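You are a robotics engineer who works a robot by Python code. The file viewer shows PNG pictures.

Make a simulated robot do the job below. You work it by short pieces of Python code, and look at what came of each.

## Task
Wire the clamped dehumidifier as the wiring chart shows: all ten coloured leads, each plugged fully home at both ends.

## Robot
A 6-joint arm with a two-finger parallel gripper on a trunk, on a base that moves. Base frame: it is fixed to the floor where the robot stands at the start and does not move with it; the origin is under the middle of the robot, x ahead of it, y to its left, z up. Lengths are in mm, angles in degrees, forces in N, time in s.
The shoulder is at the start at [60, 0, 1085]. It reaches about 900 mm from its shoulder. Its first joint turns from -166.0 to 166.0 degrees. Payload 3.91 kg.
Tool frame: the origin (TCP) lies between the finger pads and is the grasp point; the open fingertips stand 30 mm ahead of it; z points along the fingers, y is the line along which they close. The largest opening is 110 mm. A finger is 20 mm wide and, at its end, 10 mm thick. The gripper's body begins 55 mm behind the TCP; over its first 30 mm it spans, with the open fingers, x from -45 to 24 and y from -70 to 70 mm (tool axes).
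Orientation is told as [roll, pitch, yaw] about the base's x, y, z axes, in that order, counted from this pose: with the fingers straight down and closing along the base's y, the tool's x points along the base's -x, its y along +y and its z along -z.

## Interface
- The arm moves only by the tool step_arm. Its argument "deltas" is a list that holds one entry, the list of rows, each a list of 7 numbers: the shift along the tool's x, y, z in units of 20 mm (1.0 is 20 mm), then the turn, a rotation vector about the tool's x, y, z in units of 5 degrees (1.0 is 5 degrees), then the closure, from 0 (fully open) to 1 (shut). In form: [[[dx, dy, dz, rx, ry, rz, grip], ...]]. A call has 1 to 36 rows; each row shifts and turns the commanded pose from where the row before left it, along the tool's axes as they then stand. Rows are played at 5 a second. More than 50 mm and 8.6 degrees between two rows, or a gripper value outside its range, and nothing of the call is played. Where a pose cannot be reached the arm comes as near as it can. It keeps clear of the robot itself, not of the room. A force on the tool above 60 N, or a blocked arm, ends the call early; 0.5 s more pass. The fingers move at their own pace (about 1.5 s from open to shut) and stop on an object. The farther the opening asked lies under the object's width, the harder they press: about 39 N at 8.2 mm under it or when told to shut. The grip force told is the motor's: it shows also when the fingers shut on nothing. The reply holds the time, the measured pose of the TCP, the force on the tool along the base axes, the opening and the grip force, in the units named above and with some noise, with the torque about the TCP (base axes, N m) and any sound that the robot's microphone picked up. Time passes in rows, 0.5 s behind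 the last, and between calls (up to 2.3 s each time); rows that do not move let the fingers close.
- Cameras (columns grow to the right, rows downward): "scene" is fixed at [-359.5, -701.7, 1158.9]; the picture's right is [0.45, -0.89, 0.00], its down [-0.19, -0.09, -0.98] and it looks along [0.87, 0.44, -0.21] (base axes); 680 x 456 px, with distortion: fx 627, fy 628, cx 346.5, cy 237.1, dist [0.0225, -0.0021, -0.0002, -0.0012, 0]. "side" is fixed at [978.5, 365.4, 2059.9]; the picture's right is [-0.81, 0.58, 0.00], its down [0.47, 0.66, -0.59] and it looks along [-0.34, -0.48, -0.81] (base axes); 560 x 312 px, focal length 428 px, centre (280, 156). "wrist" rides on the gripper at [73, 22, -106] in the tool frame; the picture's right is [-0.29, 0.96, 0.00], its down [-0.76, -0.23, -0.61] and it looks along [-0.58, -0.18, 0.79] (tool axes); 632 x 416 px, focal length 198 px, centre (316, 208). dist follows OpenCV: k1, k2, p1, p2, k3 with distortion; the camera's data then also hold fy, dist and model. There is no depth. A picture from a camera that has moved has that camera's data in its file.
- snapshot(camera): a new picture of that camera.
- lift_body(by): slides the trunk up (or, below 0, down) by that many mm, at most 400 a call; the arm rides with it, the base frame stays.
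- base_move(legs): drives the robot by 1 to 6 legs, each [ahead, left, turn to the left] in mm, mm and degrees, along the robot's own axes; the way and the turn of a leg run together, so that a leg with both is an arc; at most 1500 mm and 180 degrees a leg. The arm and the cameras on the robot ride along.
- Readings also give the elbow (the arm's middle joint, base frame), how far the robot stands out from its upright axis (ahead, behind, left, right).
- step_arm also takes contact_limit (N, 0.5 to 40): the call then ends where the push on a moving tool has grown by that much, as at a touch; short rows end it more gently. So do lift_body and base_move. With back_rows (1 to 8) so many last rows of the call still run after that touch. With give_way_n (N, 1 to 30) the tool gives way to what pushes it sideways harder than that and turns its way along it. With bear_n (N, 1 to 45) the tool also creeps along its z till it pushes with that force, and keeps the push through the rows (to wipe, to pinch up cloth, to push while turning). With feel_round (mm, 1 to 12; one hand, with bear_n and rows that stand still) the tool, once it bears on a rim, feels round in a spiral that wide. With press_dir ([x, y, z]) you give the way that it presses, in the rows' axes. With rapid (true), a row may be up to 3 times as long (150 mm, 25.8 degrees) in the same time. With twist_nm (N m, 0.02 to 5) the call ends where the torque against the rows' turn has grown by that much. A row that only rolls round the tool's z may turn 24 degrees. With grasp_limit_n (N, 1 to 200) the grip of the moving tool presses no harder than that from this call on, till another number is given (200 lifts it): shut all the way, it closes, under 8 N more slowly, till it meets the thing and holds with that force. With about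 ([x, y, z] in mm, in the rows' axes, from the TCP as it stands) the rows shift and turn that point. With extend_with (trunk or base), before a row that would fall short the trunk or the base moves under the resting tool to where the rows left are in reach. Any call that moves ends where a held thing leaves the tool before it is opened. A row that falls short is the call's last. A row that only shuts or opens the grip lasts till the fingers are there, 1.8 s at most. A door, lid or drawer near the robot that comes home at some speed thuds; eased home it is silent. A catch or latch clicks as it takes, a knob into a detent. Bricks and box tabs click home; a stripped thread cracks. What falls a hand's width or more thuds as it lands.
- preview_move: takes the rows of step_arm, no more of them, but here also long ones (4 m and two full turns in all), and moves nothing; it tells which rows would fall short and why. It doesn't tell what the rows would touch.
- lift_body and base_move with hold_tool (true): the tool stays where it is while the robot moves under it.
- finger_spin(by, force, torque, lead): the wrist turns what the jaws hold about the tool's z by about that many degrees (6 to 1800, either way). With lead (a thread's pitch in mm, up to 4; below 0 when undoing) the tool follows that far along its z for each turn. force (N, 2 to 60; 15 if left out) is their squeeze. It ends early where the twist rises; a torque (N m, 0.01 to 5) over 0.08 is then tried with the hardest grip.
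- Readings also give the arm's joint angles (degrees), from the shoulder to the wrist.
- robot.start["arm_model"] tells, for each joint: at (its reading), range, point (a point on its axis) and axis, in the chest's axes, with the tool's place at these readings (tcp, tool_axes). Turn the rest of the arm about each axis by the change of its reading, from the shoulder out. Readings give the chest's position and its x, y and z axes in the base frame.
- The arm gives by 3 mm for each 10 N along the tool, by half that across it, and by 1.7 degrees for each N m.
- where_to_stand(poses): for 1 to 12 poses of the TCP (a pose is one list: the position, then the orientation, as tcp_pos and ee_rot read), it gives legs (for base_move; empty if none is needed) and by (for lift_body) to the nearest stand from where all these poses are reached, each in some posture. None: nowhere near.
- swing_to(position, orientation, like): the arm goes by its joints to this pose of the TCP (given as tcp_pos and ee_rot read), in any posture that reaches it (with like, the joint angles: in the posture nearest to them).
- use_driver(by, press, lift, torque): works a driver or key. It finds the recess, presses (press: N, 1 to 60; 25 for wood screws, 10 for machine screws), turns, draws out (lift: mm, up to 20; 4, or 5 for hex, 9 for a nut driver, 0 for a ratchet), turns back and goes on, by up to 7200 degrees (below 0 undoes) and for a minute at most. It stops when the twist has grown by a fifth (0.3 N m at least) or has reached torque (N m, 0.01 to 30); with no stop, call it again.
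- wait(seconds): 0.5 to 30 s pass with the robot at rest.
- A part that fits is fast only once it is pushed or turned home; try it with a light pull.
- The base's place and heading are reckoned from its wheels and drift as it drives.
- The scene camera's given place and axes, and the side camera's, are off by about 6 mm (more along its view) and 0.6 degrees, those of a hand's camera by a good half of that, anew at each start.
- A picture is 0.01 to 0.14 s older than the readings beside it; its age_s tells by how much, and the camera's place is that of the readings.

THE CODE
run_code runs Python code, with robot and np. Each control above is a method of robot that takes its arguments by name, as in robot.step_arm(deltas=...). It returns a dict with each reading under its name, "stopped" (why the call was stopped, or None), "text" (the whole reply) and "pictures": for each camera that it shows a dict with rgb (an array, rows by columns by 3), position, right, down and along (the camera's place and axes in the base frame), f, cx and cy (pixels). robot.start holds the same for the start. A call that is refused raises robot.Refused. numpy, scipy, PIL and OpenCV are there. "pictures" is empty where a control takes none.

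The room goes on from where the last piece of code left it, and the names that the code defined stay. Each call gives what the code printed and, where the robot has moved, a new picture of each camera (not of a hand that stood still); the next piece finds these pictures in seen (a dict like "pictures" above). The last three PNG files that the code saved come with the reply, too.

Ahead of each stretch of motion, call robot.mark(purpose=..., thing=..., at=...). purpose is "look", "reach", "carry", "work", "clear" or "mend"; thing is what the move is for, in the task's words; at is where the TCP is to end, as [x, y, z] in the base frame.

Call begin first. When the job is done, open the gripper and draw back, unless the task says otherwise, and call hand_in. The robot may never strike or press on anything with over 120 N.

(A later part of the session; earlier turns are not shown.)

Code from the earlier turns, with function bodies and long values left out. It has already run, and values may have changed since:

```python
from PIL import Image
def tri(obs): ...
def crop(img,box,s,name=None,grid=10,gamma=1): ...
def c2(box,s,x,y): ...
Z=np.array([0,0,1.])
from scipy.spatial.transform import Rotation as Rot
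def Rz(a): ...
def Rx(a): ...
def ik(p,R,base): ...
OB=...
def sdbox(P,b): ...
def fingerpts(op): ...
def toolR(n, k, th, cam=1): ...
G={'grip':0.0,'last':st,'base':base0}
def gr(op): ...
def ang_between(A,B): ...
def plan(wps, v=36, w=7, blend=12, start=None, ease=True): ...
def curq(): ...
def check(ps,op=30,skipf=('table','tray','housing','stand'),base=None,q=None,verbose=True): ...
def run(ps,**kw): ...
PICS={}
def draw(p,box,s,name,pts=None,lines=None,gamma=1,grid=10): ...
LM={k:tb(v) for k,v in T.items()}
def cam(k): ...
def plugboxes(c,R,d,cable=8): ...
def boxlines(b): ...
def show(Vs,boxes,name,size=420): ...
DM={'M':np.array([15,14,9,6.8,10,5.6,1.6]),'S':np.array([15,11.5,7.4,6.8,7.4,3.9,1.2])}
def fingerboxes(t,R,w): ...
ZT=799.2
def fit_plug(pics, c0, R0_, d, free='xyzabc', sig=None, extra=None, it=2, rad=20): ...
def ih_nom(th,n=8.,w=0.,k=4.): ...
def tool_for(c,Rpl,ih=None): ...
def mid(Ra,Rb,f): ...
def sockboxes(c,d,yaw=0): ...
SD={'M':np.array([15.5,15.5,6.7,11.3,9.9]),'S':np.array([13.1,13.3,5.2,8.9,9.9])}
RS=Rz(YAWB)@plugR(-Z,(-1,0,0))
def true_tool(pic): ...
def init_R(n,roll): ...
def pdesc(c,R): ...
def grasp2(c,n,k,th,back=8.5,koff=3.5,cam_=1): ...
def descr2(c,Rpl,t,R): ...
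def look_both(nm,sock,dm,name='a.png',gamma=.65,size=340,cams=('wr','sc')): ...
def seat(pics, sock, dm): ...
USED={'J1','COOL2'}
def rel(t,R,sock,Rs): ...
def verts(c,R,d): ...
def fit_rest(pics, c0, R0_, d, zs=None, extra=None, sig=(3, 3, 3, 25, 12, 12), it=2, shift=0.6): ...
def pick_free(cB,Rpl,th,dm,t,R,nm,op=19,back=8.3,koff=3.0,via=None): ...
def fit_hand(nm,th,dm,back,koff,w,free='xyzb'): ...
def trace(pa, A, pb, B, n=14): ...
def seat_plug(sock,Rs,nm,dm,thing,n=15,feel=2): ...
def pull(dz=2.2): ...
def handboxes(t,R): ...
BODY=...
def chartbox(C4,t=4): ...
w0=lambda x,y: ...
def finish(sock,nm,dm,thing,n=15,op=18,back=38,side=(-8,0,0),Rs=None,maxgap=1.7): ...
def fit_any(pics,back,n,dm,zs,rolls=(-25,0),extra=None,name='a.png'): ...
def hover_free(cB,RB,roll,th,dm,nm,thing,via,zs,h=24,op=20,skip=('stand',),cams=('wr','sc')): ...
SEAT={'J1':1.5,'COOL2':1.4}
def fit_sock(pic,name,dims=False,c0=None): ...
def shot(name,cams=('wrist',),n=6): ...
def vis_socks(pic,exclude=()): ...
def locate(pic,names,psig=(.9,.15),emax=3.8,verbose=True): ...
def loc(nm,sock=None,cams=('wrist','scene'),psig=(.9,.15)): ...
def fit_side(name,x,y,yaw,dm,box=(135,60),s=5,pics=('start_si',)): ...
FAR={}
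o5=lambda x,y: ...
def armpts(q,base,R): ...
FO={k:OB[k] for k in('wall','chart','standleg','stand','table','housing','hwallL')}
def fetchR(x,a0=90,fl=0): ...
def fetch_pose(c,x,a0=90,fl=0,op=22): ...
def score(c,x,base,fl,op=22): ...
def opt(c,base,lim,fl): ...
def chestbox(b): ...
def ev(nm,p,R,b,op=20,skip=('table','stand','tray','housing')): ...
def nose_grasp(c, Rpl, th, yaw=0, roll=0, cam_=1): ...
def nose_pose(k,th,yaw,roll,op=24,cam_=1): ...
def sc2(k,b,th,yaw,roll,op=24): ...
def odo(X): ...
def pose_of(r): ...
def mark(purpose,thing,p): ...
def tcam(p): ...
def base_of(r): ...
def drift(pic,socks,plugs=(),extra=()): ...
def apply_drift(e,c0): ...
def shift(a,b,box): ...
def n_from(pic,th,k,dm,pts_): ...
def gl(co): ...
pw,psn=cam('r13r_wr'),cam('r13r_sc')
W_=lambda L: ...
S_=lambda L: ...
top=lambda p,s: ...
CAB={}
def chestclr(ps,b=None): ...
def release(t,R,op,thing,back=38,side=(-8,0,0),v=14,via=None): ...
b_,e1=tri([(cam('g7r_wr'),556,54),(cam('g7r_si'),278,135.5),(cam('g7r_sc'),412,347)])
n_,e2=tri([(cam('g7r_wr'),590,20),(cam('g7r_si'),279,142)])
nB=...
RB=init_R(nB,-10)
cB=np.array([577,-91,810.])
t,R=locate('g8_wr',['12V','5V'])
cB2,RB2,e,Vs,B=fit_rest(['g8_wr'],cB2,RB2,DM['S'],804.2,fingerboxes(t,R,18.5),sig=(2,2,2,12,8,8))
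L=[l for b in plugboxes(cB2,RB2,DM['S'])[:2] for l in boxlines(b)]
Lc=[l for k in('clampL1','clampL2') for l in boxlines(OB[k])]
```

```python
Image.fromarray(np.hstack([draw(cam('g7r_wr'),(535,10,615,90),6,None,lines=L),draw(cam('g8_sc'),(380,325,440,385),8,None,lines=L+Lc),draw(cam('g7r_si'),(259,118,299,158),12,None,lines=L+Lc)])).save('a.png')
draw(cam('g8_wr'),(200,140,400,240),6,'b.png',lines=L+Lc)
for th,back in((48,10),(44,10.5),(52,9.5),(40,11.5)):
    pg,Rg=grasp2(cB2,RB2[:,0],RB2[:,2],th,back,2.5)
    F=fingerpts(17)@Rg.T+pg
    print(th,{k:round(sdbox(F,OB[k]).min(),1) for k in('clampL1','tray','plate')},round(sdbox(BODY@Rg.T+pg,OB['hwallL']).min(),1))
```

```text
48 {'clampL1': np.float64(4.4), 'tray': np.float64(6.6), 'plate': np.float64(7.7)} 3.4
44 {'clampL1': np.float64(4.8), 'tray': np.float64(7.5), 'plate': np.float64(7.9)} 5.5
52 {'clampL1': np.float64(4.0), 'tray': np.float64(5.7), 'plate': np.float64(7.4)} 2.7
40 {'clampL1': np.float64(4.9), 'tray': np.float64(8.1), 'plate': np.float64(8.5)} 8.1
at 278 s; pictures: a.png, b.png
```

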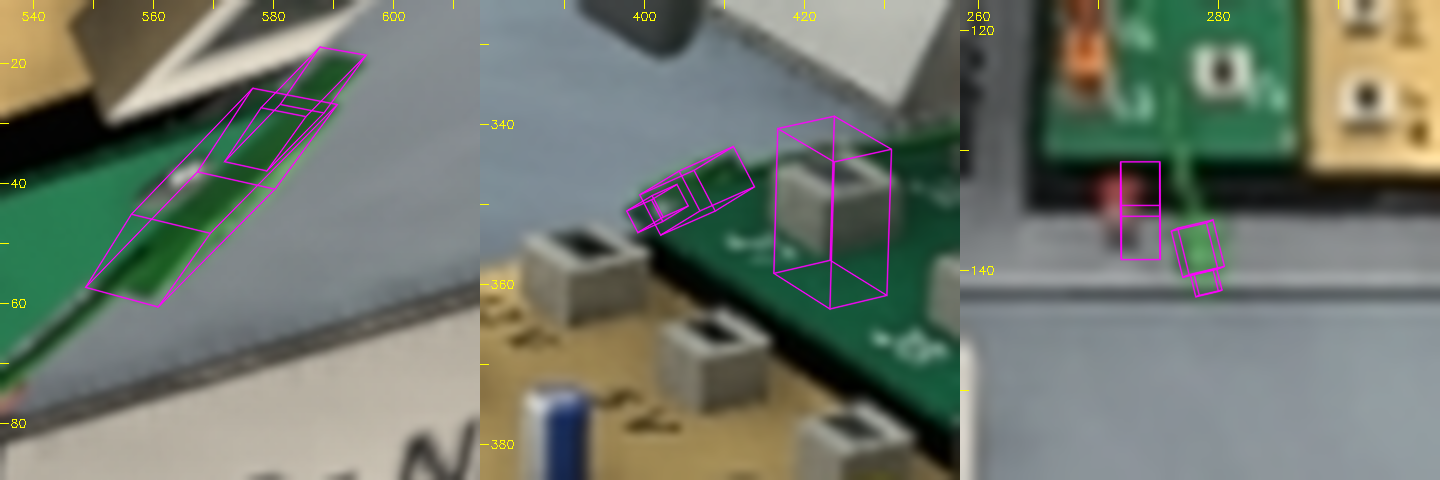

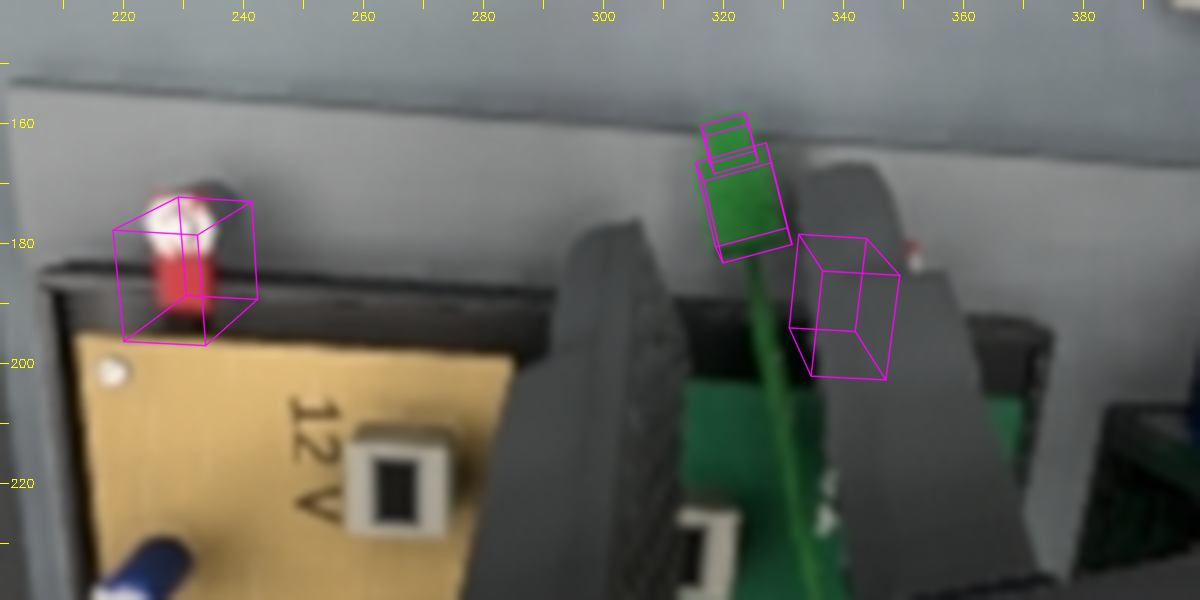

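```python
OB['clampL1']=(np.array([603.,-109,812.5]),np.array([6.,10,13.5]),np.eye(3))
Rq=RB2@Rx(-5);pg,Rg=grasp2(cB2,Rq[:,0],Rq[:,2],46,10.8,2.5);ev('g',pg,Rg,G['base'],18,skip=('table',))
print(round(sdbox(BODY@Rg.T+pg,OB['hwallL']).min(),1),Rg[:,2])
if sdbox(BODY@Rg.T+pg,OB['hwallL']).min()>8:
    IH=pick_free(cB2,Rq,46,DM['S'],t,R,'g9',op=18,back=10.8,koff=2.5)
```

```text
g [56.  61.6 87.4 16.2 42.  -1.9] 56 3.8 finger-clampL1 chest 149
9.6 [ 0.1  0.2 -1. ]
rows 9 margin 56 maxjump 1 clear (3.7, 'finger-clampL1', 5) qend [56.  61.6 87.4 16.2 42.  -1.9]
t 280.6 tcp [577.  -97.5 846. ] err [0.8 0.4 1.1] 0.41 F [-0.3  1.   0.2] w 18.5 0.1 stop None ["joints allow a turn about the tool's z of: [170.0, -170.0]"]
t 281.3 tcp [578.2 -97.1 845.8] err [1.9 0.9 0.9] 0.14 F [-0.7  0.1 -1.3] w 10.8 38.6 stop None ['mean force: [-0.2, 0.02, 0.0]', "joints allow a turn about the tool's z of: [170.0, -170.0]"]
fit [581.2 -91.2 806.9] 1.7
theta 50.9 shoulder from C1 [10.17, 0.44, -0.15] y in plug axes [0.0, -1.0, 0.0]
at 281 s; pictures: scene, wrist, side, a.png
```

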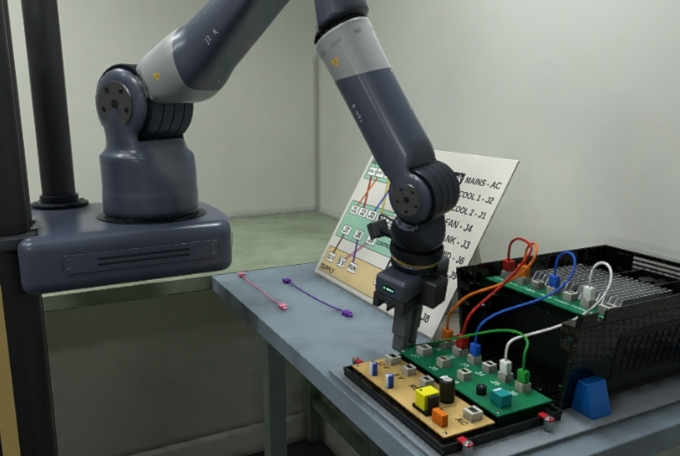

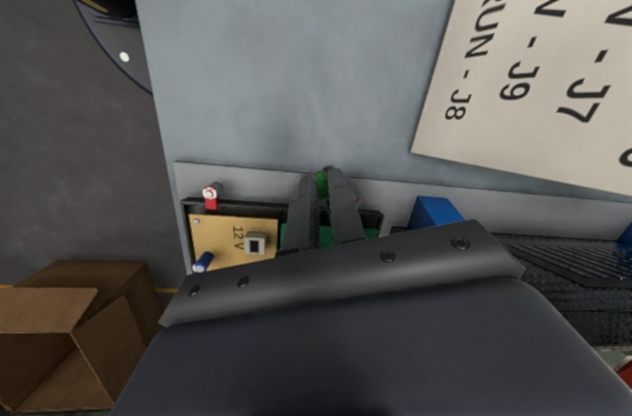

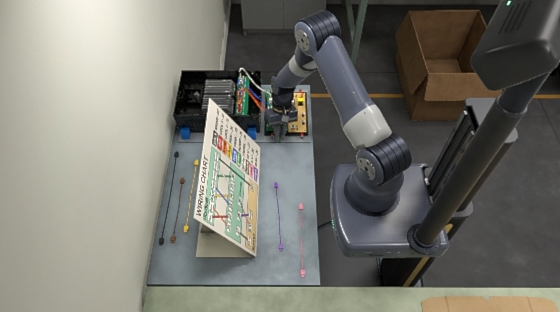

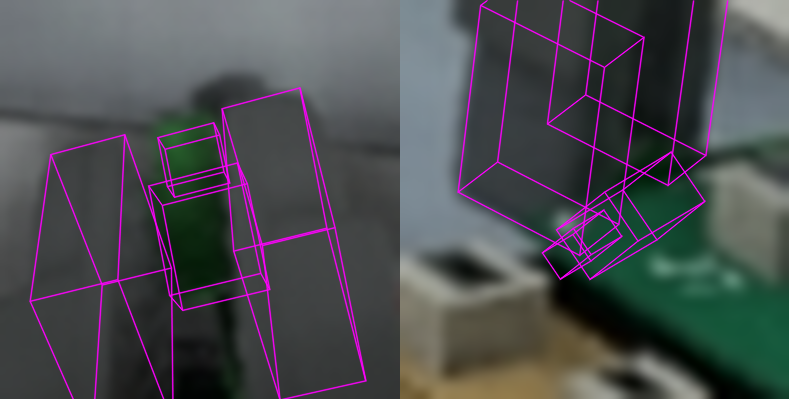

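```python
t,R=locate('g9_wr',['12V']);descr2(cB2,RB2,t,R)
Image.fromarray(crop(PICS['r13r_wr']['rgb'],(60,0,280,250),4,gamma=.7)).save('a.png')
Image.fromarray(crop(PICS['r13r_sc']['rgb'],(465,235,630,380),7,gamma=.7)).save('b.png')
```

```text
pose error [-1.19, -0.43, 0.47, -0.01, 0.01, -0.0] n 1 of 1 res [0.0]
theta 46.0 shoulder from C1 [10.5, 0.6, 2.39] y in plug axes [-0.001, -0.997, 0.082]
at 281 s; pictures: a.png, b.png
```

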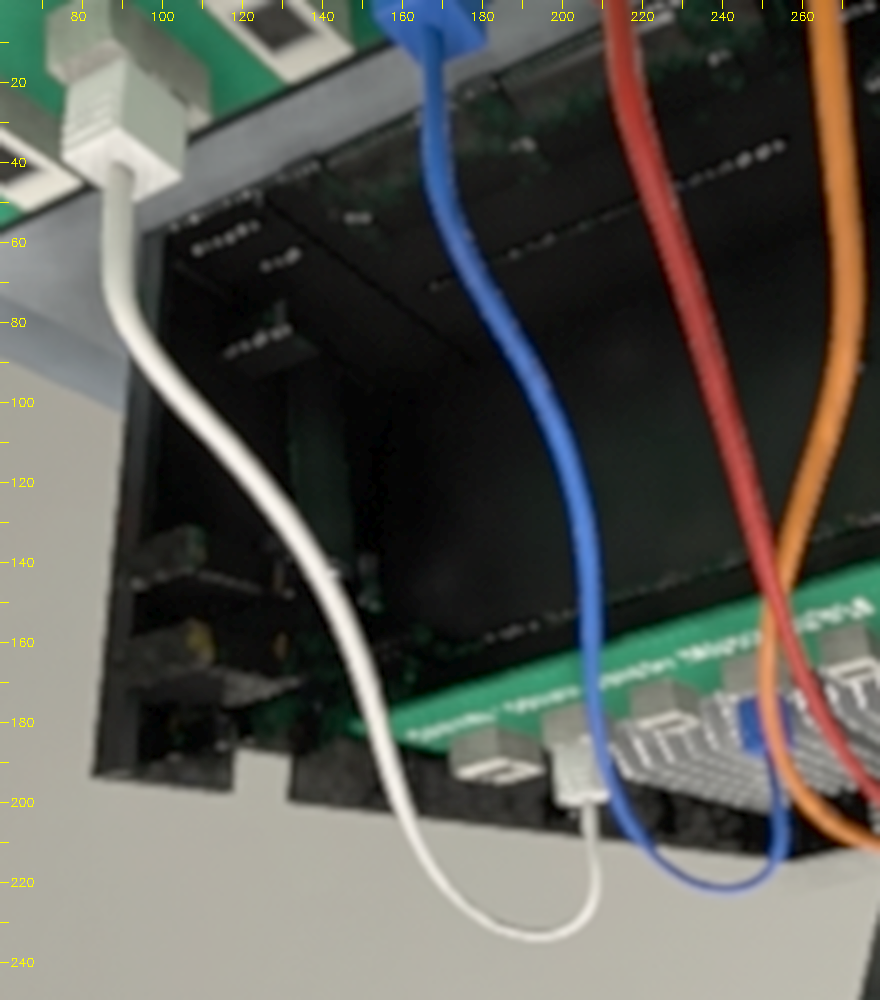

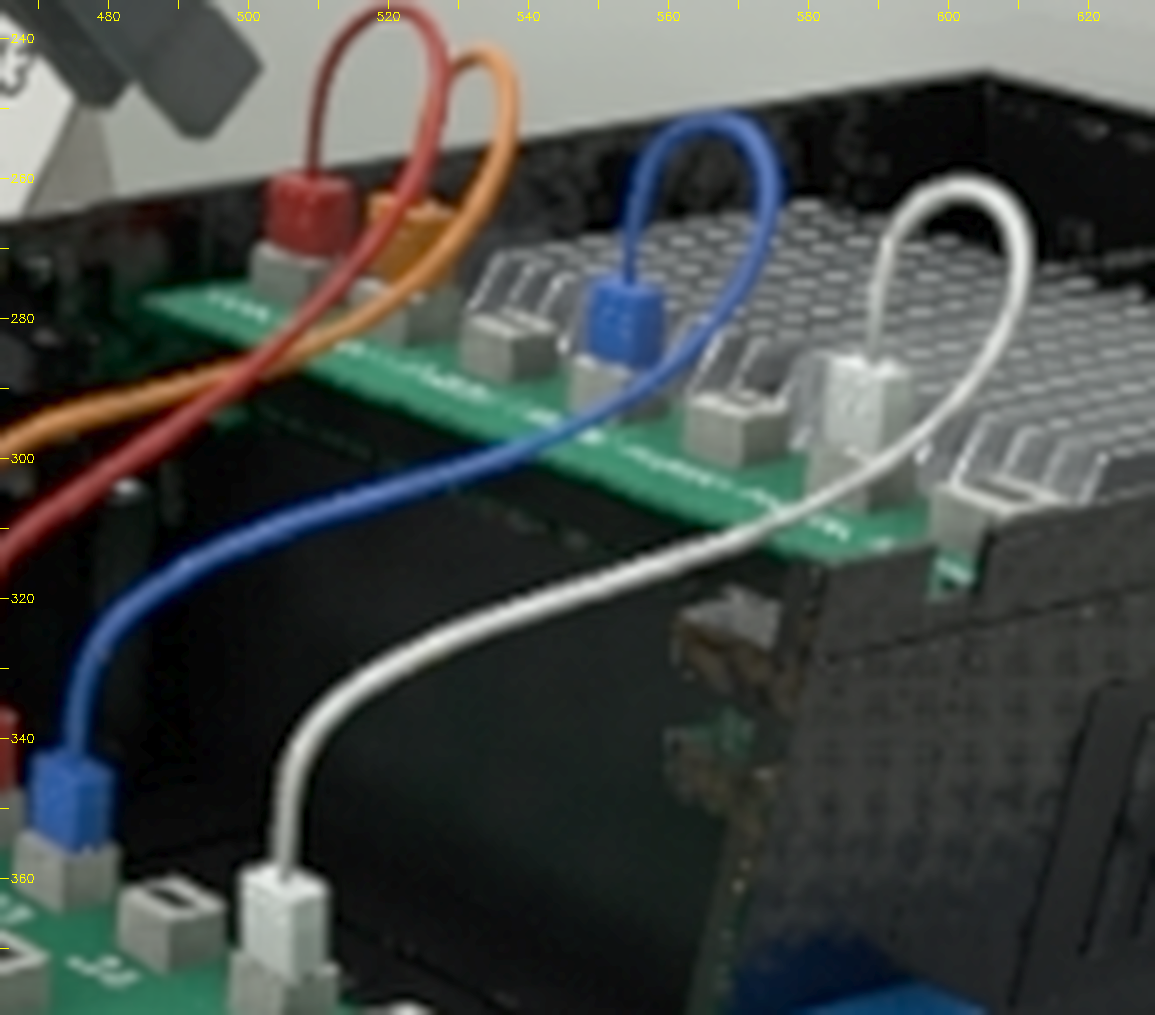

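```python
W_=lambda L:[c2((60,0),4,*x) for x in L];S_=lambda L:[c2((465,235),7,*x) for x in L]
CAB['blue']=trace(pw,W_([(433,30),(435,150),(455,240),(510,340),(560,430),(588,540),(592,660),(602,770),(635,840),(680,878),(730,889),(770,870),(783,820),(775,755)]),psn,S_([(73,755),(85,670),(130,605),(220,550),(350,505),(480,465),(600,410),(700,335),(760,240),(768,165),(720,121),(660,145),(633,210),(628,280)]),n=24)[0]
CAB['white']=trace(pw,W_([(118,165),(118,270),(150,360),(230,455),(300,545),(355,650),(385,760),(415,845),(470,912),(535,937),(583,920),(596,870),(588,802)]),psn,S_([(284,875),(298,760),(350,690),(450,635),(580,590),(720,545),(850,480),(960,390),(1015,290),(1010,215),(960,183),(905,215),(880,280),(874,360)]),n=24)[0]
print(np.hstack([CAB['blue'],CAB['white']]).round(0))
```

```text
[[ 613. -200.  856.  612. -257.  855.]
 [ 613. -201.  866.  611. -257.  865.]
 [ 615. -203.  875.  613. -258.  875.]
 [ 620. -205.  883.  617. -260.  883.]
 [ 629. -207.  888.  625. -262.  889.]
 [ 638. -209.  892.  634. -265.  893.]
 [ 646. -213.  896.  642. -269.  897.]
 [ 654. -218.  899.  650. -274.  901.]
 [ 662. -223.  903.  658. -279.  904.]
 [ 669. -229.  906.  665. -285.  909.]
 [ 676. -235.  911.  671. -291.  913.]
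 [ 682. -241.  916.  678. -297.  918.]
 [ 688. -247.  921.  684. -302.  924.]
 [ 694. -252.  927.  690. -307.  930.]
 [ 700. -256.  934.  695. -311.  937.]
 [ 705. -259.  942.  701. -313.  945.]
 [ 711. -258.  950.  707. -313.  953.]
 [ 717. -256.  958.  713. -310.  960.]
 [ 721. -249.  964.  718. -304.  966.]
 [ 723. -240.  966.  721. -295.  968.]
 [ 723. -230.  964.  722. -286.  964.]
 [ 722. -224.  956.  721. -280.  956.]
 [ 721. -222.  946.  720. -278.  947.]
 [ 721. -221.  937.  720. -278.  937.]]
at 281 s; pictures: none, as the robot has not moved
```

```python
IH=ih_nom(46,10.6,0,2.4)
G['cmd']=(t,R);c,Rp=t+R@IH[0],R@IH[1]
W=[(c+[-3,0,26],Rp),((580,-108,885),mid(Rp,RS,.25)),((603,-170,938),mid(Rp,RS,.6)),((645,-245,954),mid(Rp,RS,.92)),((678,-282,953),RS),((692,-283,941),RS)]
ps=plan([tool_for(a,b)+(1.0,) for a,b in W],v=24,w=6,blend=14)
def cabclr(ps,w=11,names=None):
    out={}
    for k in names or CAB:
        P=CAB[k];P=np.vstack([P,(P[1:]+P[:-1])/2])
        d=[min(sdbox(P,b).min() for b in fingerboxes(p,R,max(w,110*(1-g)))+(plugboxes(p+R@IH[0],R@IH[1],DM['S'],0) if g>.95 else [])) for p,R,g in ps];out[k]=(round(float(min(d)),1),int(np.argmin(d)))
    return out
print(cabclr(ps))
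if check(ps,op=11,skipf=('table',)):
    mark('carry','green lead',tool_for(LM['HUMID'],RS)[0]);r=run(ps+[ps[-1]])
    t,R=loc('g10',None,('wrist','scene','side'));rel(t,R,'HUMID',RS);G['cmd']=(t,R);look_both('g10','HUMID',DM['S'])
    Image.fromarray(np.hstack([crop(PICS['g10_wr']['rgb'],(220,90,420,260),4,gamma=.7),crop(PICS['g10_sc']['rgb'],(490,215,640,385),4,gamma=.7)])).save('b.png')
```

```text
{'red': (44.7, 11), 'orange': (36.2, 7), 'blue': (16.9, 18), 'white': (14.2, 18)}
rows 19 margin 56 maxjump 9 clear (5.3, 'finger-clampL1', 0) qend [  67.4   61.9   66.5   58.5   48.3 -106. ]
t 285.7 tcp [ 667.8 -282.8  967.1] err [1.5 0.  0.9] 0.44 F [-0.2  0.2  0. ] w 10.8 38.9 stop None ["joints allow a turn about the tool's z of: [270.0, -60.0]"]
pose error [-1.03, -0.09, -0.57, 0.02, 0.03, 0.0] n 6 of 6 res [0.5, 0.2, 0.9, 0.2, 0.2, 0.2]
HUMID plug - socket [-26.84, -32.49, 21.66] [ 0.5 -0.   0.1]
at 286 s; pictures: scene, wrist, side, a.png, b.png
```

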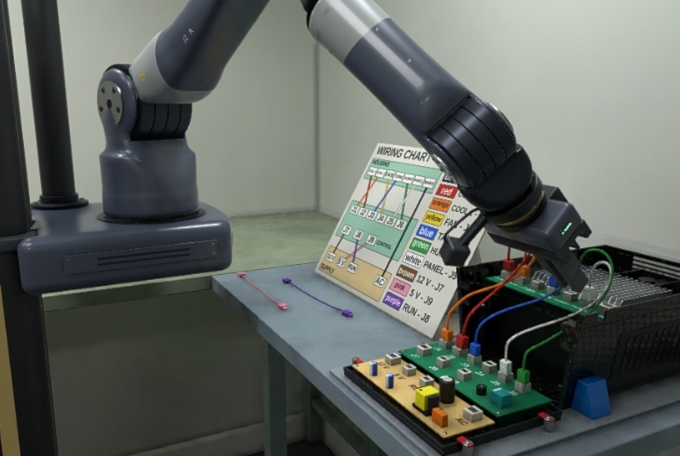

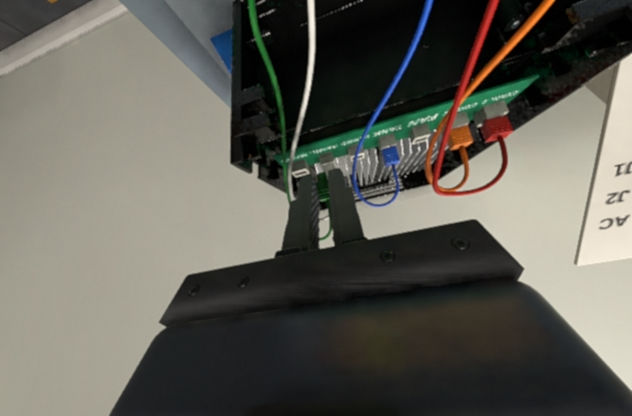

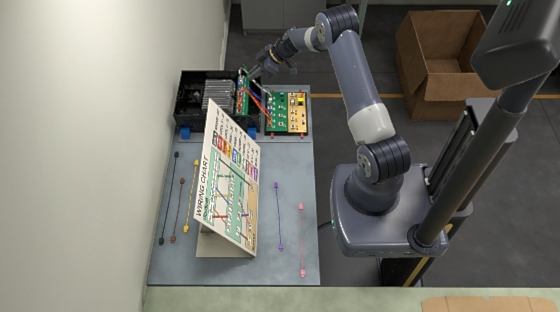

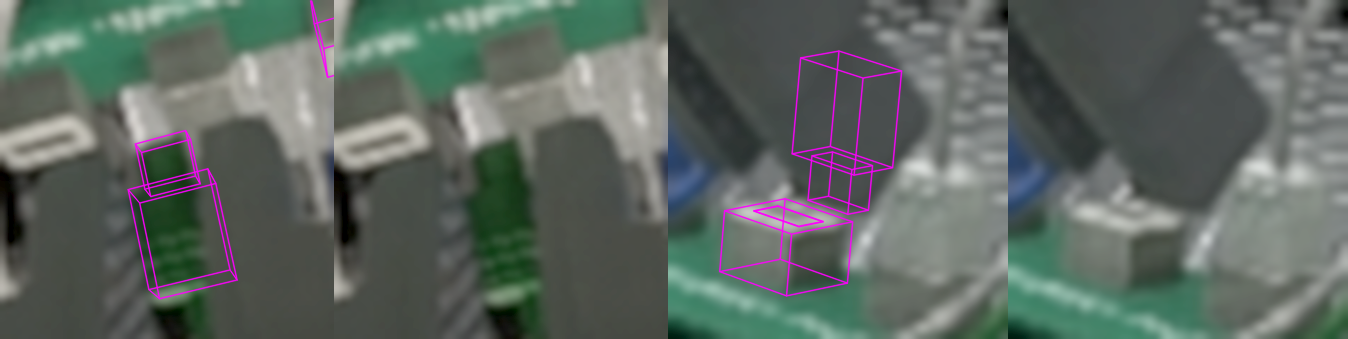

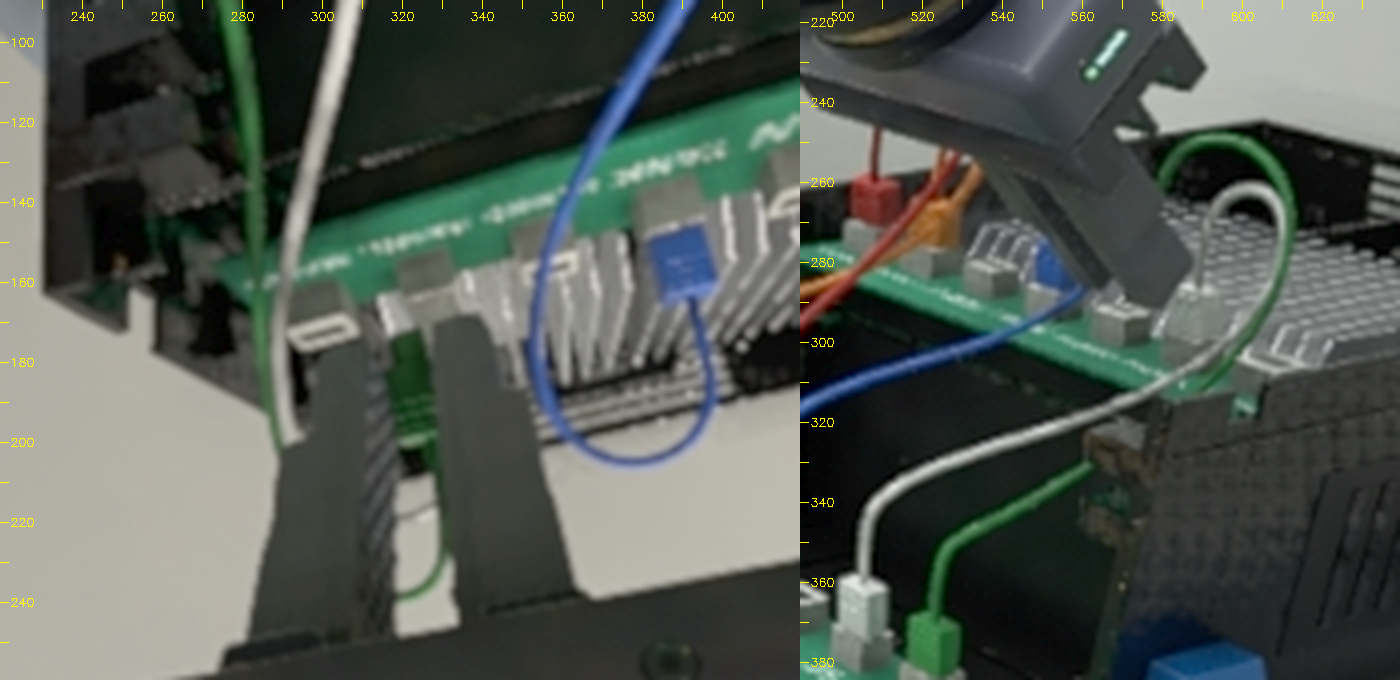

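```python
IH=ih_nom(46,10.0,0,2.5)
W=[((706,-281,929),RS),((707,-259,929),RS),((715,-251,929.5),RS),(LM['HUMID']+[0,0,10.5],RS)]
ps=plan([tool_for(a,b)+(1.0,) for a,b in W],v=6,w=6,blend=3)
print(len(ps));r=run(ps+[ps[-1]],contact_limit=3)
t,R=loc('g11','HUMID',('wrist','scene'));rel(t,R,'HUMID',RS);G['cmd']=(t,R);look_both('g11','HUMID',DM['S'])
Image.fromarray(np.hstack([crop(PICS['g11_wr']['rgb'],(220,90,420,260),4,gamma=.7),crop(PICS['g11_sc']['rgb'],(490,215,640,385),4,gamma=.7)])).save('b.png')
```

```text
12
t 288.5 tcp [ 694.4 -250.2  954.1] err [-0.2 -0.   0.2] 0.33 F [-0.9  0.2 -0.3] w 10.8 38.9 stop None ["joints allow a turn about the tool's z of: [280.0, -60.0]"]
pose error [-0.89, 0.73, -0.76, -0.11, 0.02, 0.04] n 6 of 6 res [0.2, 0.3, 1.6, 0.4, 0.3, 1.1]
HUMID plug - socket [0.24, 0.15, 10.26] [-0.2 -0.3  0.2]
at 289 s; pictures: scene, wrist, side, a.png, b.png
```

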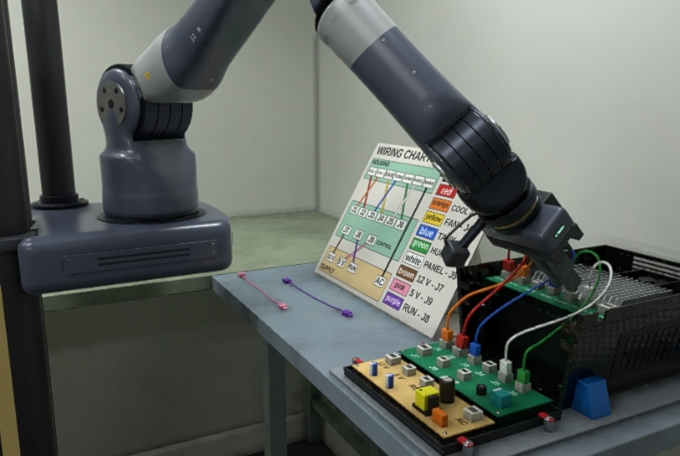

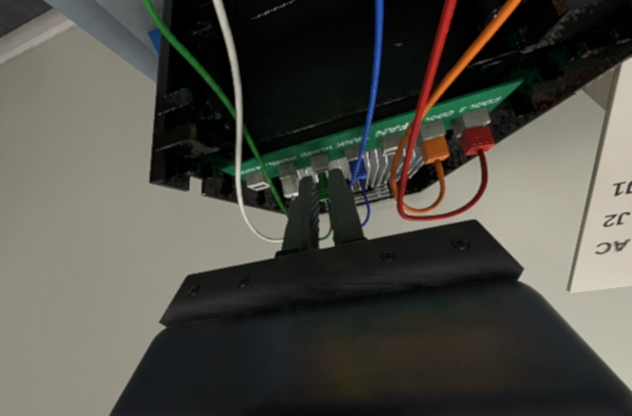

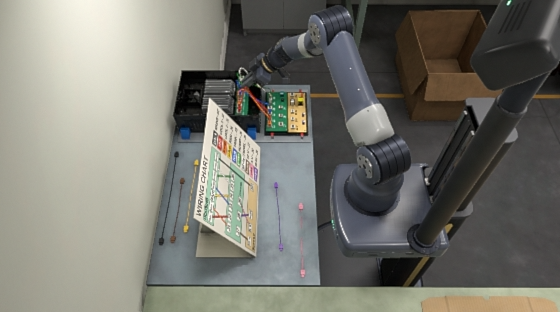

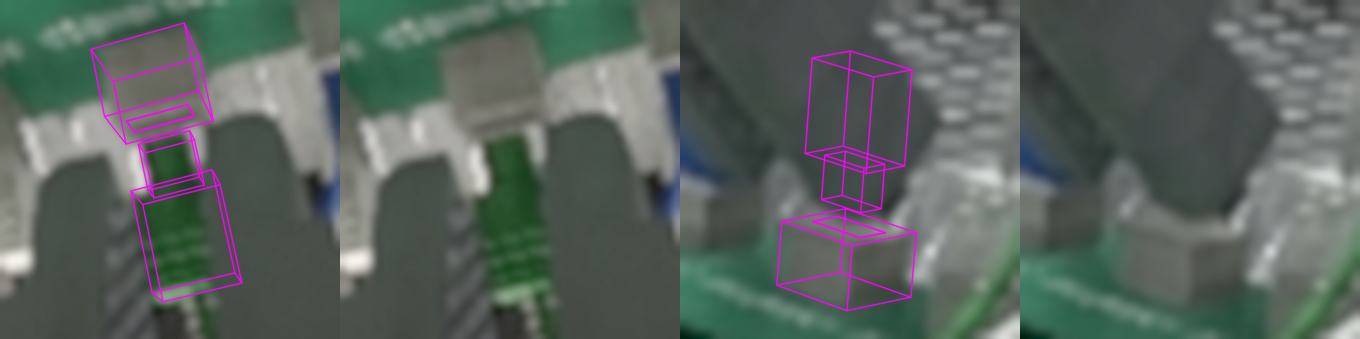

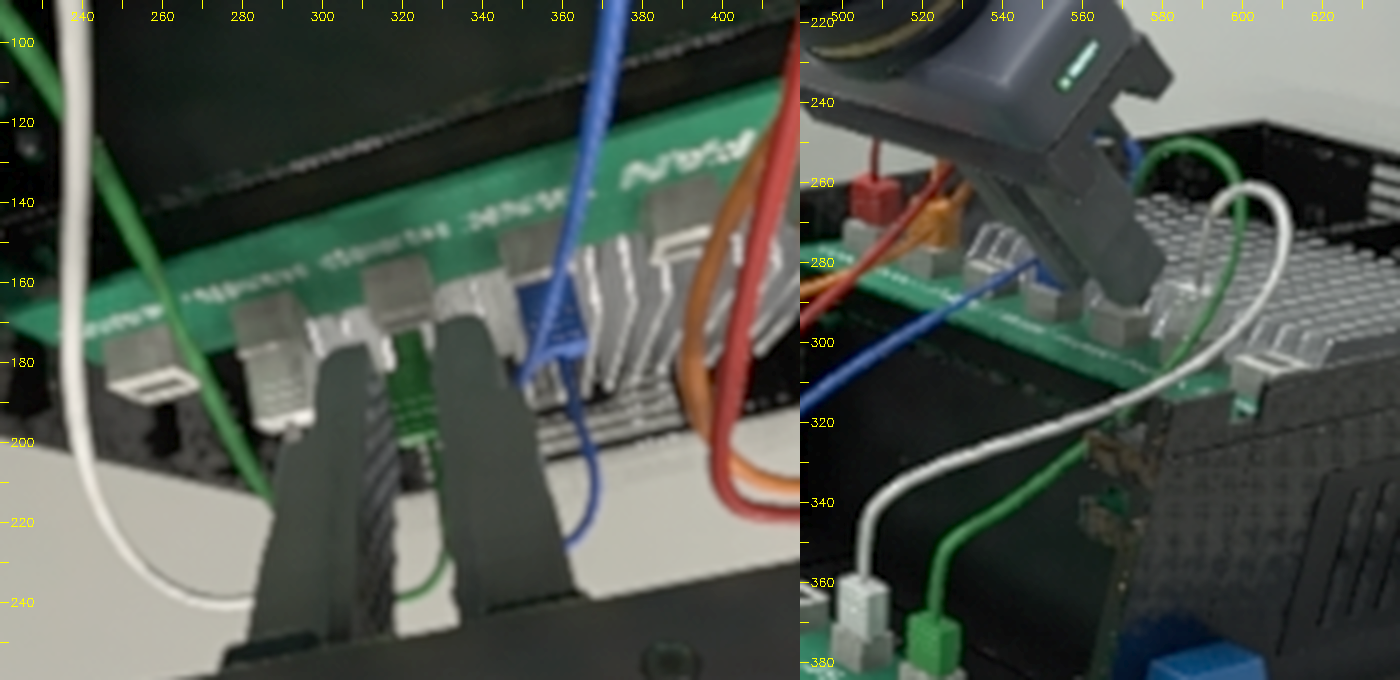

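```python
def finish(sock,nm,dm,thing,n=18,op=17,back=38,side=(-8,0,0),Rs=None,maxgap=1.7,via=None):
    Rs=RS if Rs is None else Rs
    snap,d=seat_plug(sock,Rs,nm,dm,thing,n)
    if not snap or d[2]>maxgap: print('NOT HOME?');return False
    f=pull(2.2)
    if f[2]>-1.2: print('weak pull');return False
    t,R=G['cmd'];r=release(t-[0,0,1.6],R,op,thing,back=back,side=side,via=[-a*R[:,2]+np.array(b,float) for a,b in (via or [])]);USED.add(sock);SEAT[sock]=0.
    G['cmd']=loc(nm+'r',None,('wrist','scene','side'));print('seat',seat([nm+'r_wr'],sock,dm),seat([nm+'r_sc'],sock,dm));return not r['stopped']
ok=finish('HUMID','g12',DM['S'],'green lead',n=18,op=16,back=42,side=(-8,-22,0),via=[(11,(0,0,0)),(17,(0,-20,0))])
print(ok)
Image.fromarray(np.hstack([crop(PICS['g12r_wr']['rgb'],(220,90,520,260),3,gamma=.7),crop(PICS['g12r_sc']['rgb'],(430,215,640,385),3,gamma=.7)])).save('a.png')
```

```text
t 289.8 tcp [ 693.3 -250.   951.3] err [-1.3  0.2  1.9] 0.32 F [0.9 0.1 2.6] w 10.8 39.3 stop None ["joints allow a turn about the tool's z of: [280.0, -60.0]"]
t 294.8 tcp [ 696.1 -250.6  943.1] err [ 1.5 -0.4 -6.3] 1.87 F [-0.8  3.1  2.8] w 10.8 38.7 stop stopped in row 3: it sank and bears again, or is held from two sides; the commanded pose is now the measured one ['mean force: [-0.5, 0.91, 8.19]', "joints allow a turn about the tool's z of: [280.0, -60.0]", 'the tool went since the first touch: [1.2, -0.4, -7.4]', 'heard: snap', 'stopped in row 3: it sank and bears again, or is held from two sides; the commanded pose is now the measured one']
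pose error [-0.65, 0.2, -1.51, -0.04, 0.01, 0.06] n 5 of 5 res [0.4, 0.1, 0.5, 0.5, 0.1]
HUMID plug - socket [1.5, -0.1, -0.44] [-0.1 -1.8  0.4]
t 296.0 tcp [ 696.3 -250.7  943.2] err [ 0.9 -0.3 -1.1] 0.45 F [-3.   2.5 -1.8] w 10.8 38.6 stop None ['mean force: [-0.36, 3.66, -1.79]', "joints allow a turn about the tool's z of: [280.0, -60.0]"]
pull force [-0.36, 3.66, -1.79]
t 296.7 tcp [ 696.5 -251.6  944.7] err [ 1.2 -1.1  2. ] 0.21 F [-0.4  0.9  1.2] w 15.6 0.0 stop None ["joints allow a turn about the tool's z of: [280.0, -60.0]"]
t 299.6 tcp [ 657.8 -273.5  970.6] err [ 0.5 -1.2 -1.4] 0.21 F [ 0.9 -1.2 -0.2] w 15.6 0.0 stop None ["joints allow a turn about the tool's z of: [280.0, -60.0]"]
pose error [-0.97, 0.06, -0.83, -0.18, 0.04, 0.05] n 7 of 7 res [0.1, 0.1, 0.1, 0.1, 0.7, 0.4, 1.4]
seat 0.75 -1.0
True
at 300 s; pictures: scene, wrist, side, b.png, a.png
```

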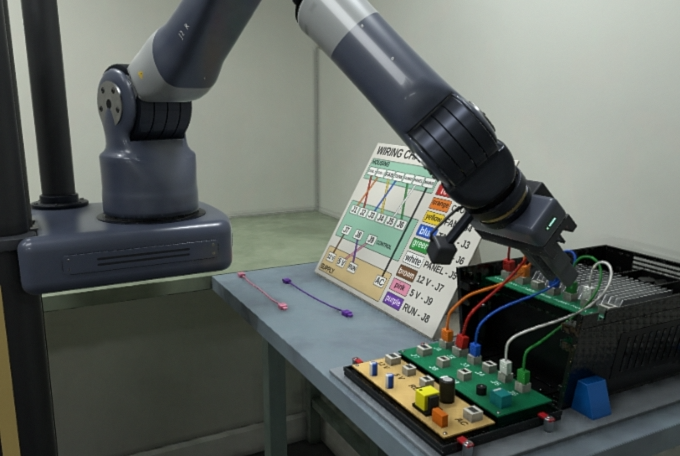

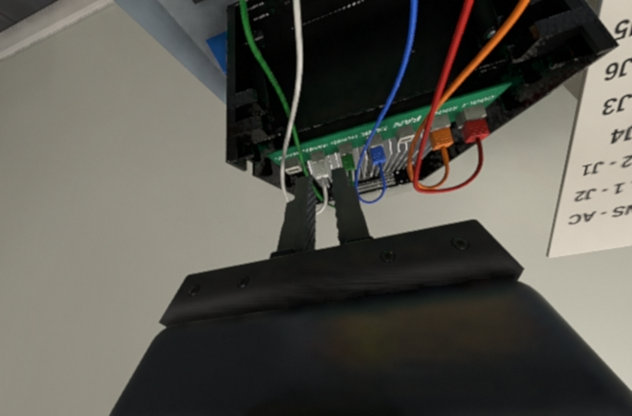

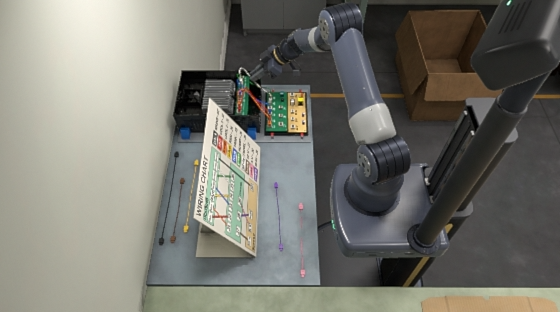

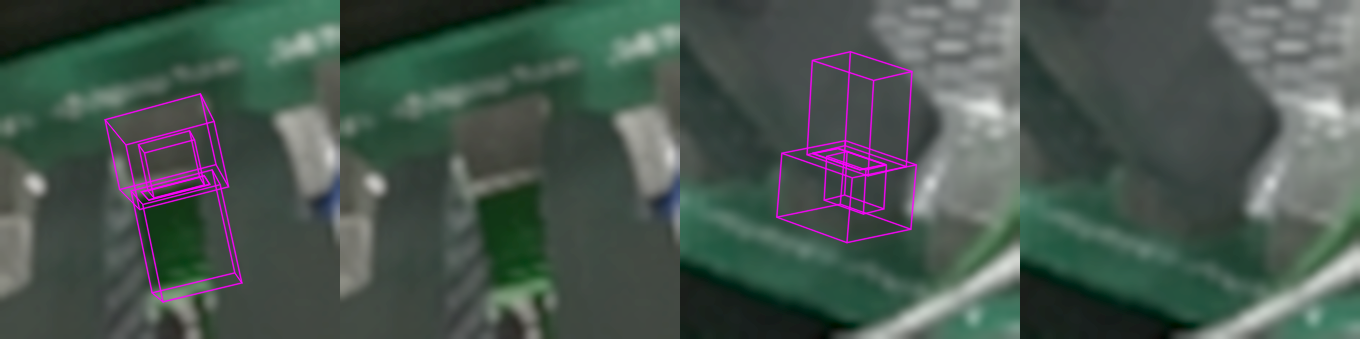

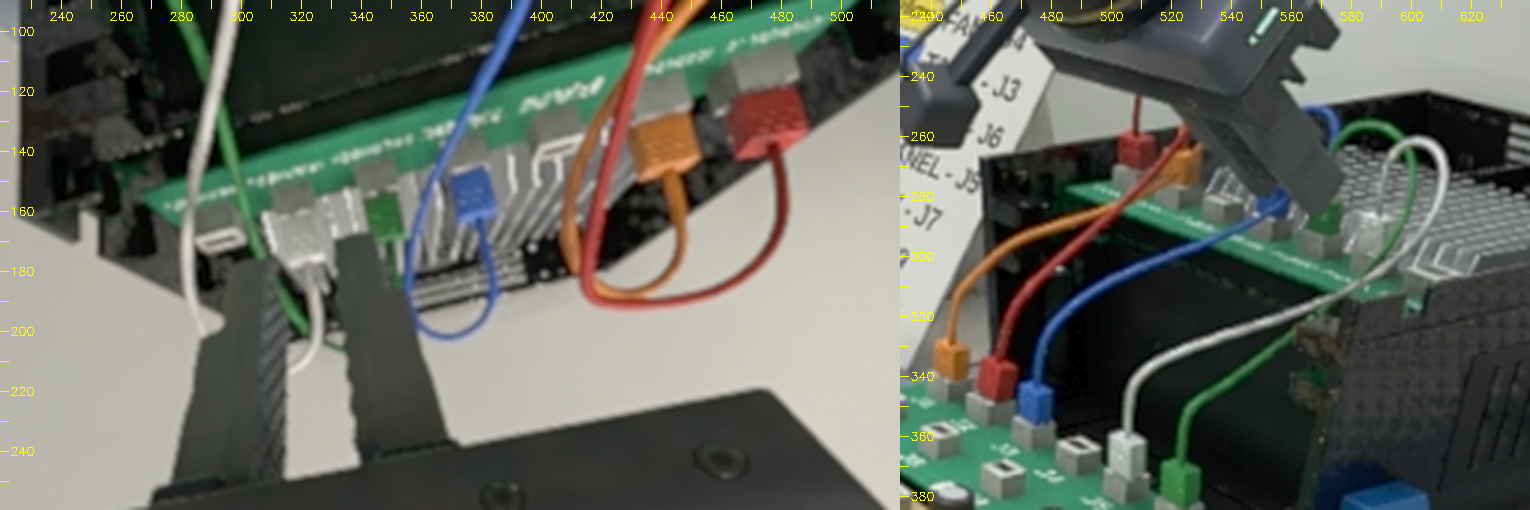

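```python
ims=[]
for s_,pics in(('COOL1',['g12r_wr','g11_wr','g12r_sc']),('COOL2',['g12r_wr','g11_wr','g11_sc']),('J2',['g7r_wr','g12r_sc']),('J1',['g7r_wr','g12r_sc'])):
    c,Rr,e,Vs,B=fit_plug(pics,LM[s_]+[0,0,.5],RS,DM['M'],extra=sockboxes(LM[s_],SD['M']),sig=[2,1,1,5,8,8],it=3,rad=18)
    print(s_,np.round(c-LM[s_],2).tolist(),np.degrees(Rot.from_matrix(Rr@RS.T).as_rotvec()),round(e,2),[seat([k],s_,DM['M']) for k in pics]);ims.append(show(Vs,B[:1],None,250))
w_=max(i.shape[1] for i in ims);Image.fromarray(np.vstack([np.pad(i,((0,0),(0,w_-i.shape[1]),(0,0))) for i in ims])).save('a.png')
```

```text
COOL1 [-0.08, -0.2, 2.14] [  5.5 -11.4   3.4] 3.05 [np.float64(0.25), np.float64(0.5), np.float64(1.0)]
COOL2 [1.58, 1.18, 0.13] [ 1.8 -2.1  1.3] 2.07 [np.float64(0.5), np.float64(0.5), np.float64(1.0)]
J2 [1.8, -0.39, 0.37] [ 2.9  0.7 -1. ] 2.6 [np.float64(1.25), np.float64(-1.0)]
J1 [0.18, -0.48, 0.57] [ 2.1 -6.3 -0.4] 2.44 [np.float64(0.25), np.float64(-0.5)]
at 300 s; pictures: a.png
```

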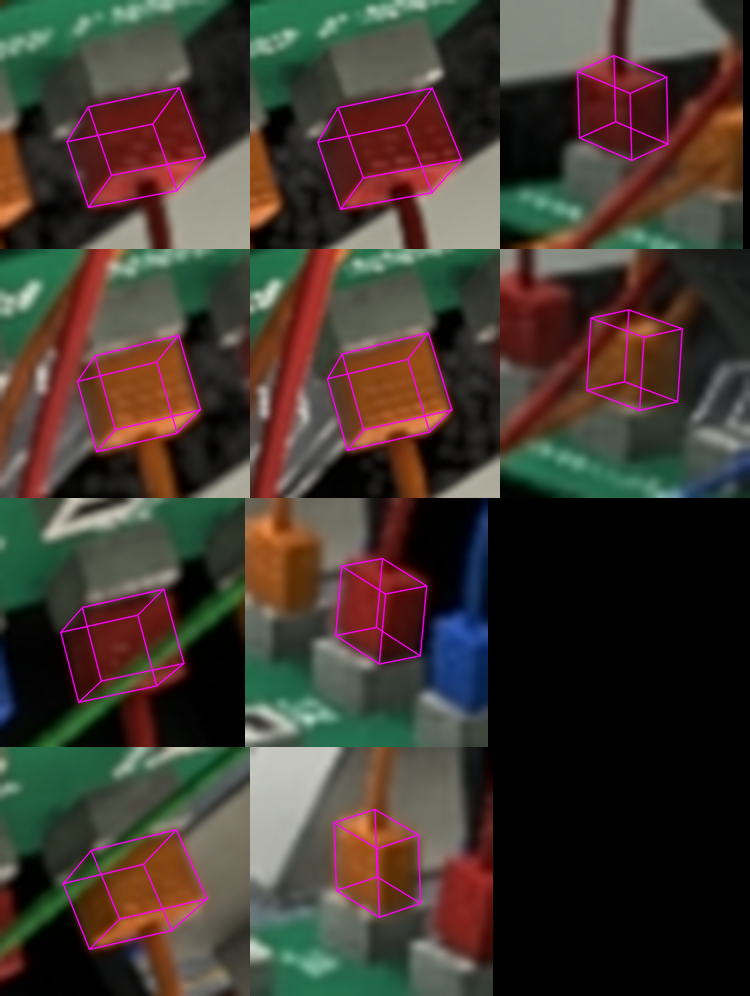

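```python
for a in((56,10,0),(54,10,0),(58,10,0),(56,14,0),(56,6,0),(52,10,0),(56,10,4),(56,10,-4)): print(a,sc2('yelB',G['base'],*a,op=22))
pY,RY=nose_pose('yelB',56,10,0,22);t,R=G['cmd']
hv=pY+[-3,22,20]
wps=[(np.array([625,-235,1005.]),mid(R,RY,.05),gr(20)),(np.array([575,0,1020.]),mid(R,RY,.3),gr(22)),(np.array([580,300,1000.]),mid(R,RY,.75),gr(22)),(np.array([700,440,940.]),Rz(10)@RY,gr(22)),(np.array([850,430,880.]),RY,gr(22)),(pY+[-6,80,26],RY,gr(22)),(hv,RY,gr(22))]
ps=plan(wps,v=44,w=7,blend=26);print(check(ps,op=22,skipf=('table','counter')),chestclr(ps),cabclr(ps))
print(OB['wall'],FO['wall'])
```

```text
(56, 10, 0) (np.float64(15.1056189177799), 'arm-chart', array([-21.3,  86.6,  48.7, -58.6,  72.9, -46.4]))
(54, 10, 0) (np.float64(11.456104231681707), 'arm-chart', array([-20.8,  85.6,  49.7, -57.3,  71.3, -47.1]))
(58, 10, 0) (np.float64(17.551211887047202), 'body-table', array([-21.7,  87.7,  47.6, -59.8,  74.6, -45.8]))
(56, 14, 0) (np.float64(14.200108356923465), 'body-standleg', array([-21.5,  85.2,  52.6, -61.6,  69.4, -45.5]))
(56, 6, 0) (np.float64(12.506241331791209), 'arm-chart', array([-21. ,  88.2,  44.5, -55.8,  76.6, -47.1]))
(52, 10, 0) (np.float64(7.833623975721963), 'arm-chart', array([-20.3,  84.6,  50.6, -56. ,  69.7, -47.8]))
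(56, 10, 4) (np.float64(13.609659189686028), 'arm-chart', array([-21.1,  87.6,  45.8, -56.7,  75.6, -51.9]))
(56, 10, -4) (np.float64(15.815306777052982), 'arm-chart', array([-21.4,  85.4,  51.7, -60.7,  70.6, -40.8]))
rows 30 margin 18 maxjump 77 clear (23.9, 'finger-stand', 29) qend [-23.4  84.5  49.  -56.9  75.2 -47.1]
False 88 {'red': (54.3, 1), 'orange': (46.2, 0), 'blue': (34.7, 0), 'white': (37.3, 0)}
(array([1024.5,    0. , 1200. ]), array([  50., 2000., 1200.]), array([[ 1.,  0.,  0.],
       [-0.,  1.,  0.],
       [ 0.,  0.,  1.]])) (array([1024.5,    0. , 1200. ]), array([  50., 2000., 1200.]), array([[ 1.,  0.,  0.],
       [-0.,  1.,  0.],
       [ 0.,  0.,  1.]]))
at 300 s; pictures: none, as the robot has not moved
```

```python
def qpath(ps,every=1):
    q=curq()
    for i,(p,R,g) in enumerate(ps):
        q=min(ik(p,R,G['base']),key=lambda a:np.abs(a-q).max())
        if i%every==0: print(i,p.round(0),q.round(0))
qpath(ps,2)
```

```text
0 [ 651. -265.  979.] [  68.   58.   73.   62.   48. -112.]
2 [ 620. -208. 1006.] [  68.   47.   87.   59.   43. -120.]
4 [ 601. -123. 1012.] [  62.   36.  105.   60.   33. -130.]
6 [ 583.  -37. 1018.] [  54.   26.  120.   60.   21. -135.]
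8 [ 576.   40. 1017.] [  38.   18.  130.   34.    7. -107.]
10 [ 577.  110. 1013.] [ 15.  17. 134. -62.  15.  -2.]
12 [ 578.  180. 1008.] [ -9.  20. 132. -59.  31.   6.]
14 [ 579.  250. 1003.] [-29.  27. 125. -49.  46.   3.]
16 [593. 314. 993.] [-40.  37. 114. -43.  58.  -4.]
18 [635. 364. 973.] [-44.  48. 100. -45.  66. -15.]
20 [677. 413. 951.] [-47.  58.  86. -47.  74. -27.]
22 [738. 437. 925.] [-44.  69.  70. -49.  80. -38.]
24 [818. 431. 892.] [-38.  81.  47. -49.  86. -46.]
26 [862. 380. 862.] [-31.  86.  40. -52.  84. -49.]
28 [872. 309. 847.] [-25.  85.  48. -56.  76. -47.]
at 300 s; pictures: none, as the robot has not moved
```

```python
def YL(yaw,lean): return Rz(yaw)@toolR((-1,0,0),Z,lean)
print(ang_between(YL(100+1.6,56),RY),ang_between(YL(0,-44),R))
wps=[(np.array([625,-235,1005.]),YL(3,-34),gr(20)),(np.array([585,0,1010.]),YL(25,2),gr(22)),(np.array([585,300,1000.]),YL(72,28),gr(22)),(np.array([700,440,940.]),YL(104,50),gr(22)),(np.array([850,430,880.]),RY,gr(22)),(pY+[-6,80,26],RY,gr(22)),(hv,RY,gr(22))]
ps=plan(wps,v=44,w=7,blend=26);print(check(ps,op=22,skipf=('table','counter')),chestclr(ps),cabclr(ps));qpath(ps,3)
```

```text
0.004019282920740093 1.9932359061808858
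rows 30 margin 28 maxjump 11 clear (23.9, 'finger-stand', 29) qend [-23.4  84.5  49.  -56.9  75.2 -47.1]
True 122 {'red': (54.7, 1), 'orange': (46.4, 1), 'blue': (32.4, 0), 'white': (34.7, 0)}
0 [ 652. -267.  977.] [  68.   59.   71.   59.   48. -109.]
3 [ 617. -187. 1006.] [ 63.  45.  85.  36.  45. -95.]
6 [ 597.  -70. 1009.] [ 50.  34. 101.  11.  42. -76.]
9 [ 585.   47. 1008.] [ 30.  27. 112.  -9.  43. -55.]
12 [ 585.  164. 1005.] [  3.  26. 118. -20.  46. -37.]
15 [ 586.  280. 1000.] [-24.  32. 112. -23.  57. -29.]
18 [637. 363. 973.] [-38.  47.  96. -31.  67. -28.]
21 [703. 433. 939.] [-44.  63.  76. -41.  78. -35.]
24 [819. 431. 892.] [-37.  81.  47. -48.  86. -46.]
27 [869. 339. 851.] [-27.  86.  44. -54.  79. -48.]
at 300 s; pictures: none, as the robot has not moved
```

```python
mark('reach','yellow lead',pY);r=run(ps+[ps[-1]])
shot('y1',('wrist','scene','side'));t,R=true_tool('y1_wr');G['cmd']=(t,R)
ims=[]
for k,d_ in(('yelB','S'),('brownB','M'),('blackB','M')):
    c,Rr,e,Vs,B=fit_plug(['y1_wr'],*FAR[k],DM[d_],free='xyc',extra=fingerboxes(t,R,22),sig=[5,5,5,5,5,5],it=3);print(k,end=' ');pdesc(c,Rr);print(c-FAR[k][0],e);ims.append(show(Vs,B[:2],None,380))
Image.fromarray(np.hstack(ims)).save('a.png')
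draw(cam('y1_wr'),(0,0,632,416),2,'b.png',lines=[l for k in('wall','stand','standleg','chart') for l in boxlines(OB[k]) if k!='wall']+[np.array([[974.5,v_,ZT] for v_ in np.arange(-300,440,20)])]+[l for k in('yelA','brownA','blackA') for l in boxlines(plugboxes(*FAR[k],DM['S'])[0])],gamma=.7,grid=50);
```

```text
t 306.8 tcp [871.8 295.9 846.8] err [-0.5  0.3  1.6] 0.21 F [ 0.2 -0.1  0.3] w 22.0 0.0 stop None ["joints allow a turn about the tool's z of: [220.0, -120.0]"]
yelB shoulder [880.2, 266.9, 803.1] heading 88.0 dip -0.0 roll 0.0 k [0.0, 0.0, 1.0]
[1.5 3.5 0. ] 1.2317751522122626
code15:48: RuntimeWarning: Mean of empty slice.
  C=s.cover(boxes)[s.mask].astype(float);yy,xx=np.nonzero(s.mask);xx=(xx-xx.mean())/10;yy=(yy-yy.mean())/10
numpy/_core/_methods.py:144: RuntimeWarning: invalid value encountered in scalar divide
  ret = ret.dtype.type(ret / rcount)
brownB shoulder [915.37, 302.52, 804.1] heading 88.1 dip -0.0 roll 0.0 k [0.0, 0.0, 1.0]
[0. 0. 0.] 0.0
blackB shoulder [951.66, 310.71, 804.1] heading 90.4 dip -0.0 roll 0.0 k [0.0, 0.0, 1.0]
[1.1 1.1 0. ] 1.0585962934519297
at 307 s; pictures: scene, wrist, side, a.png, b.png
```

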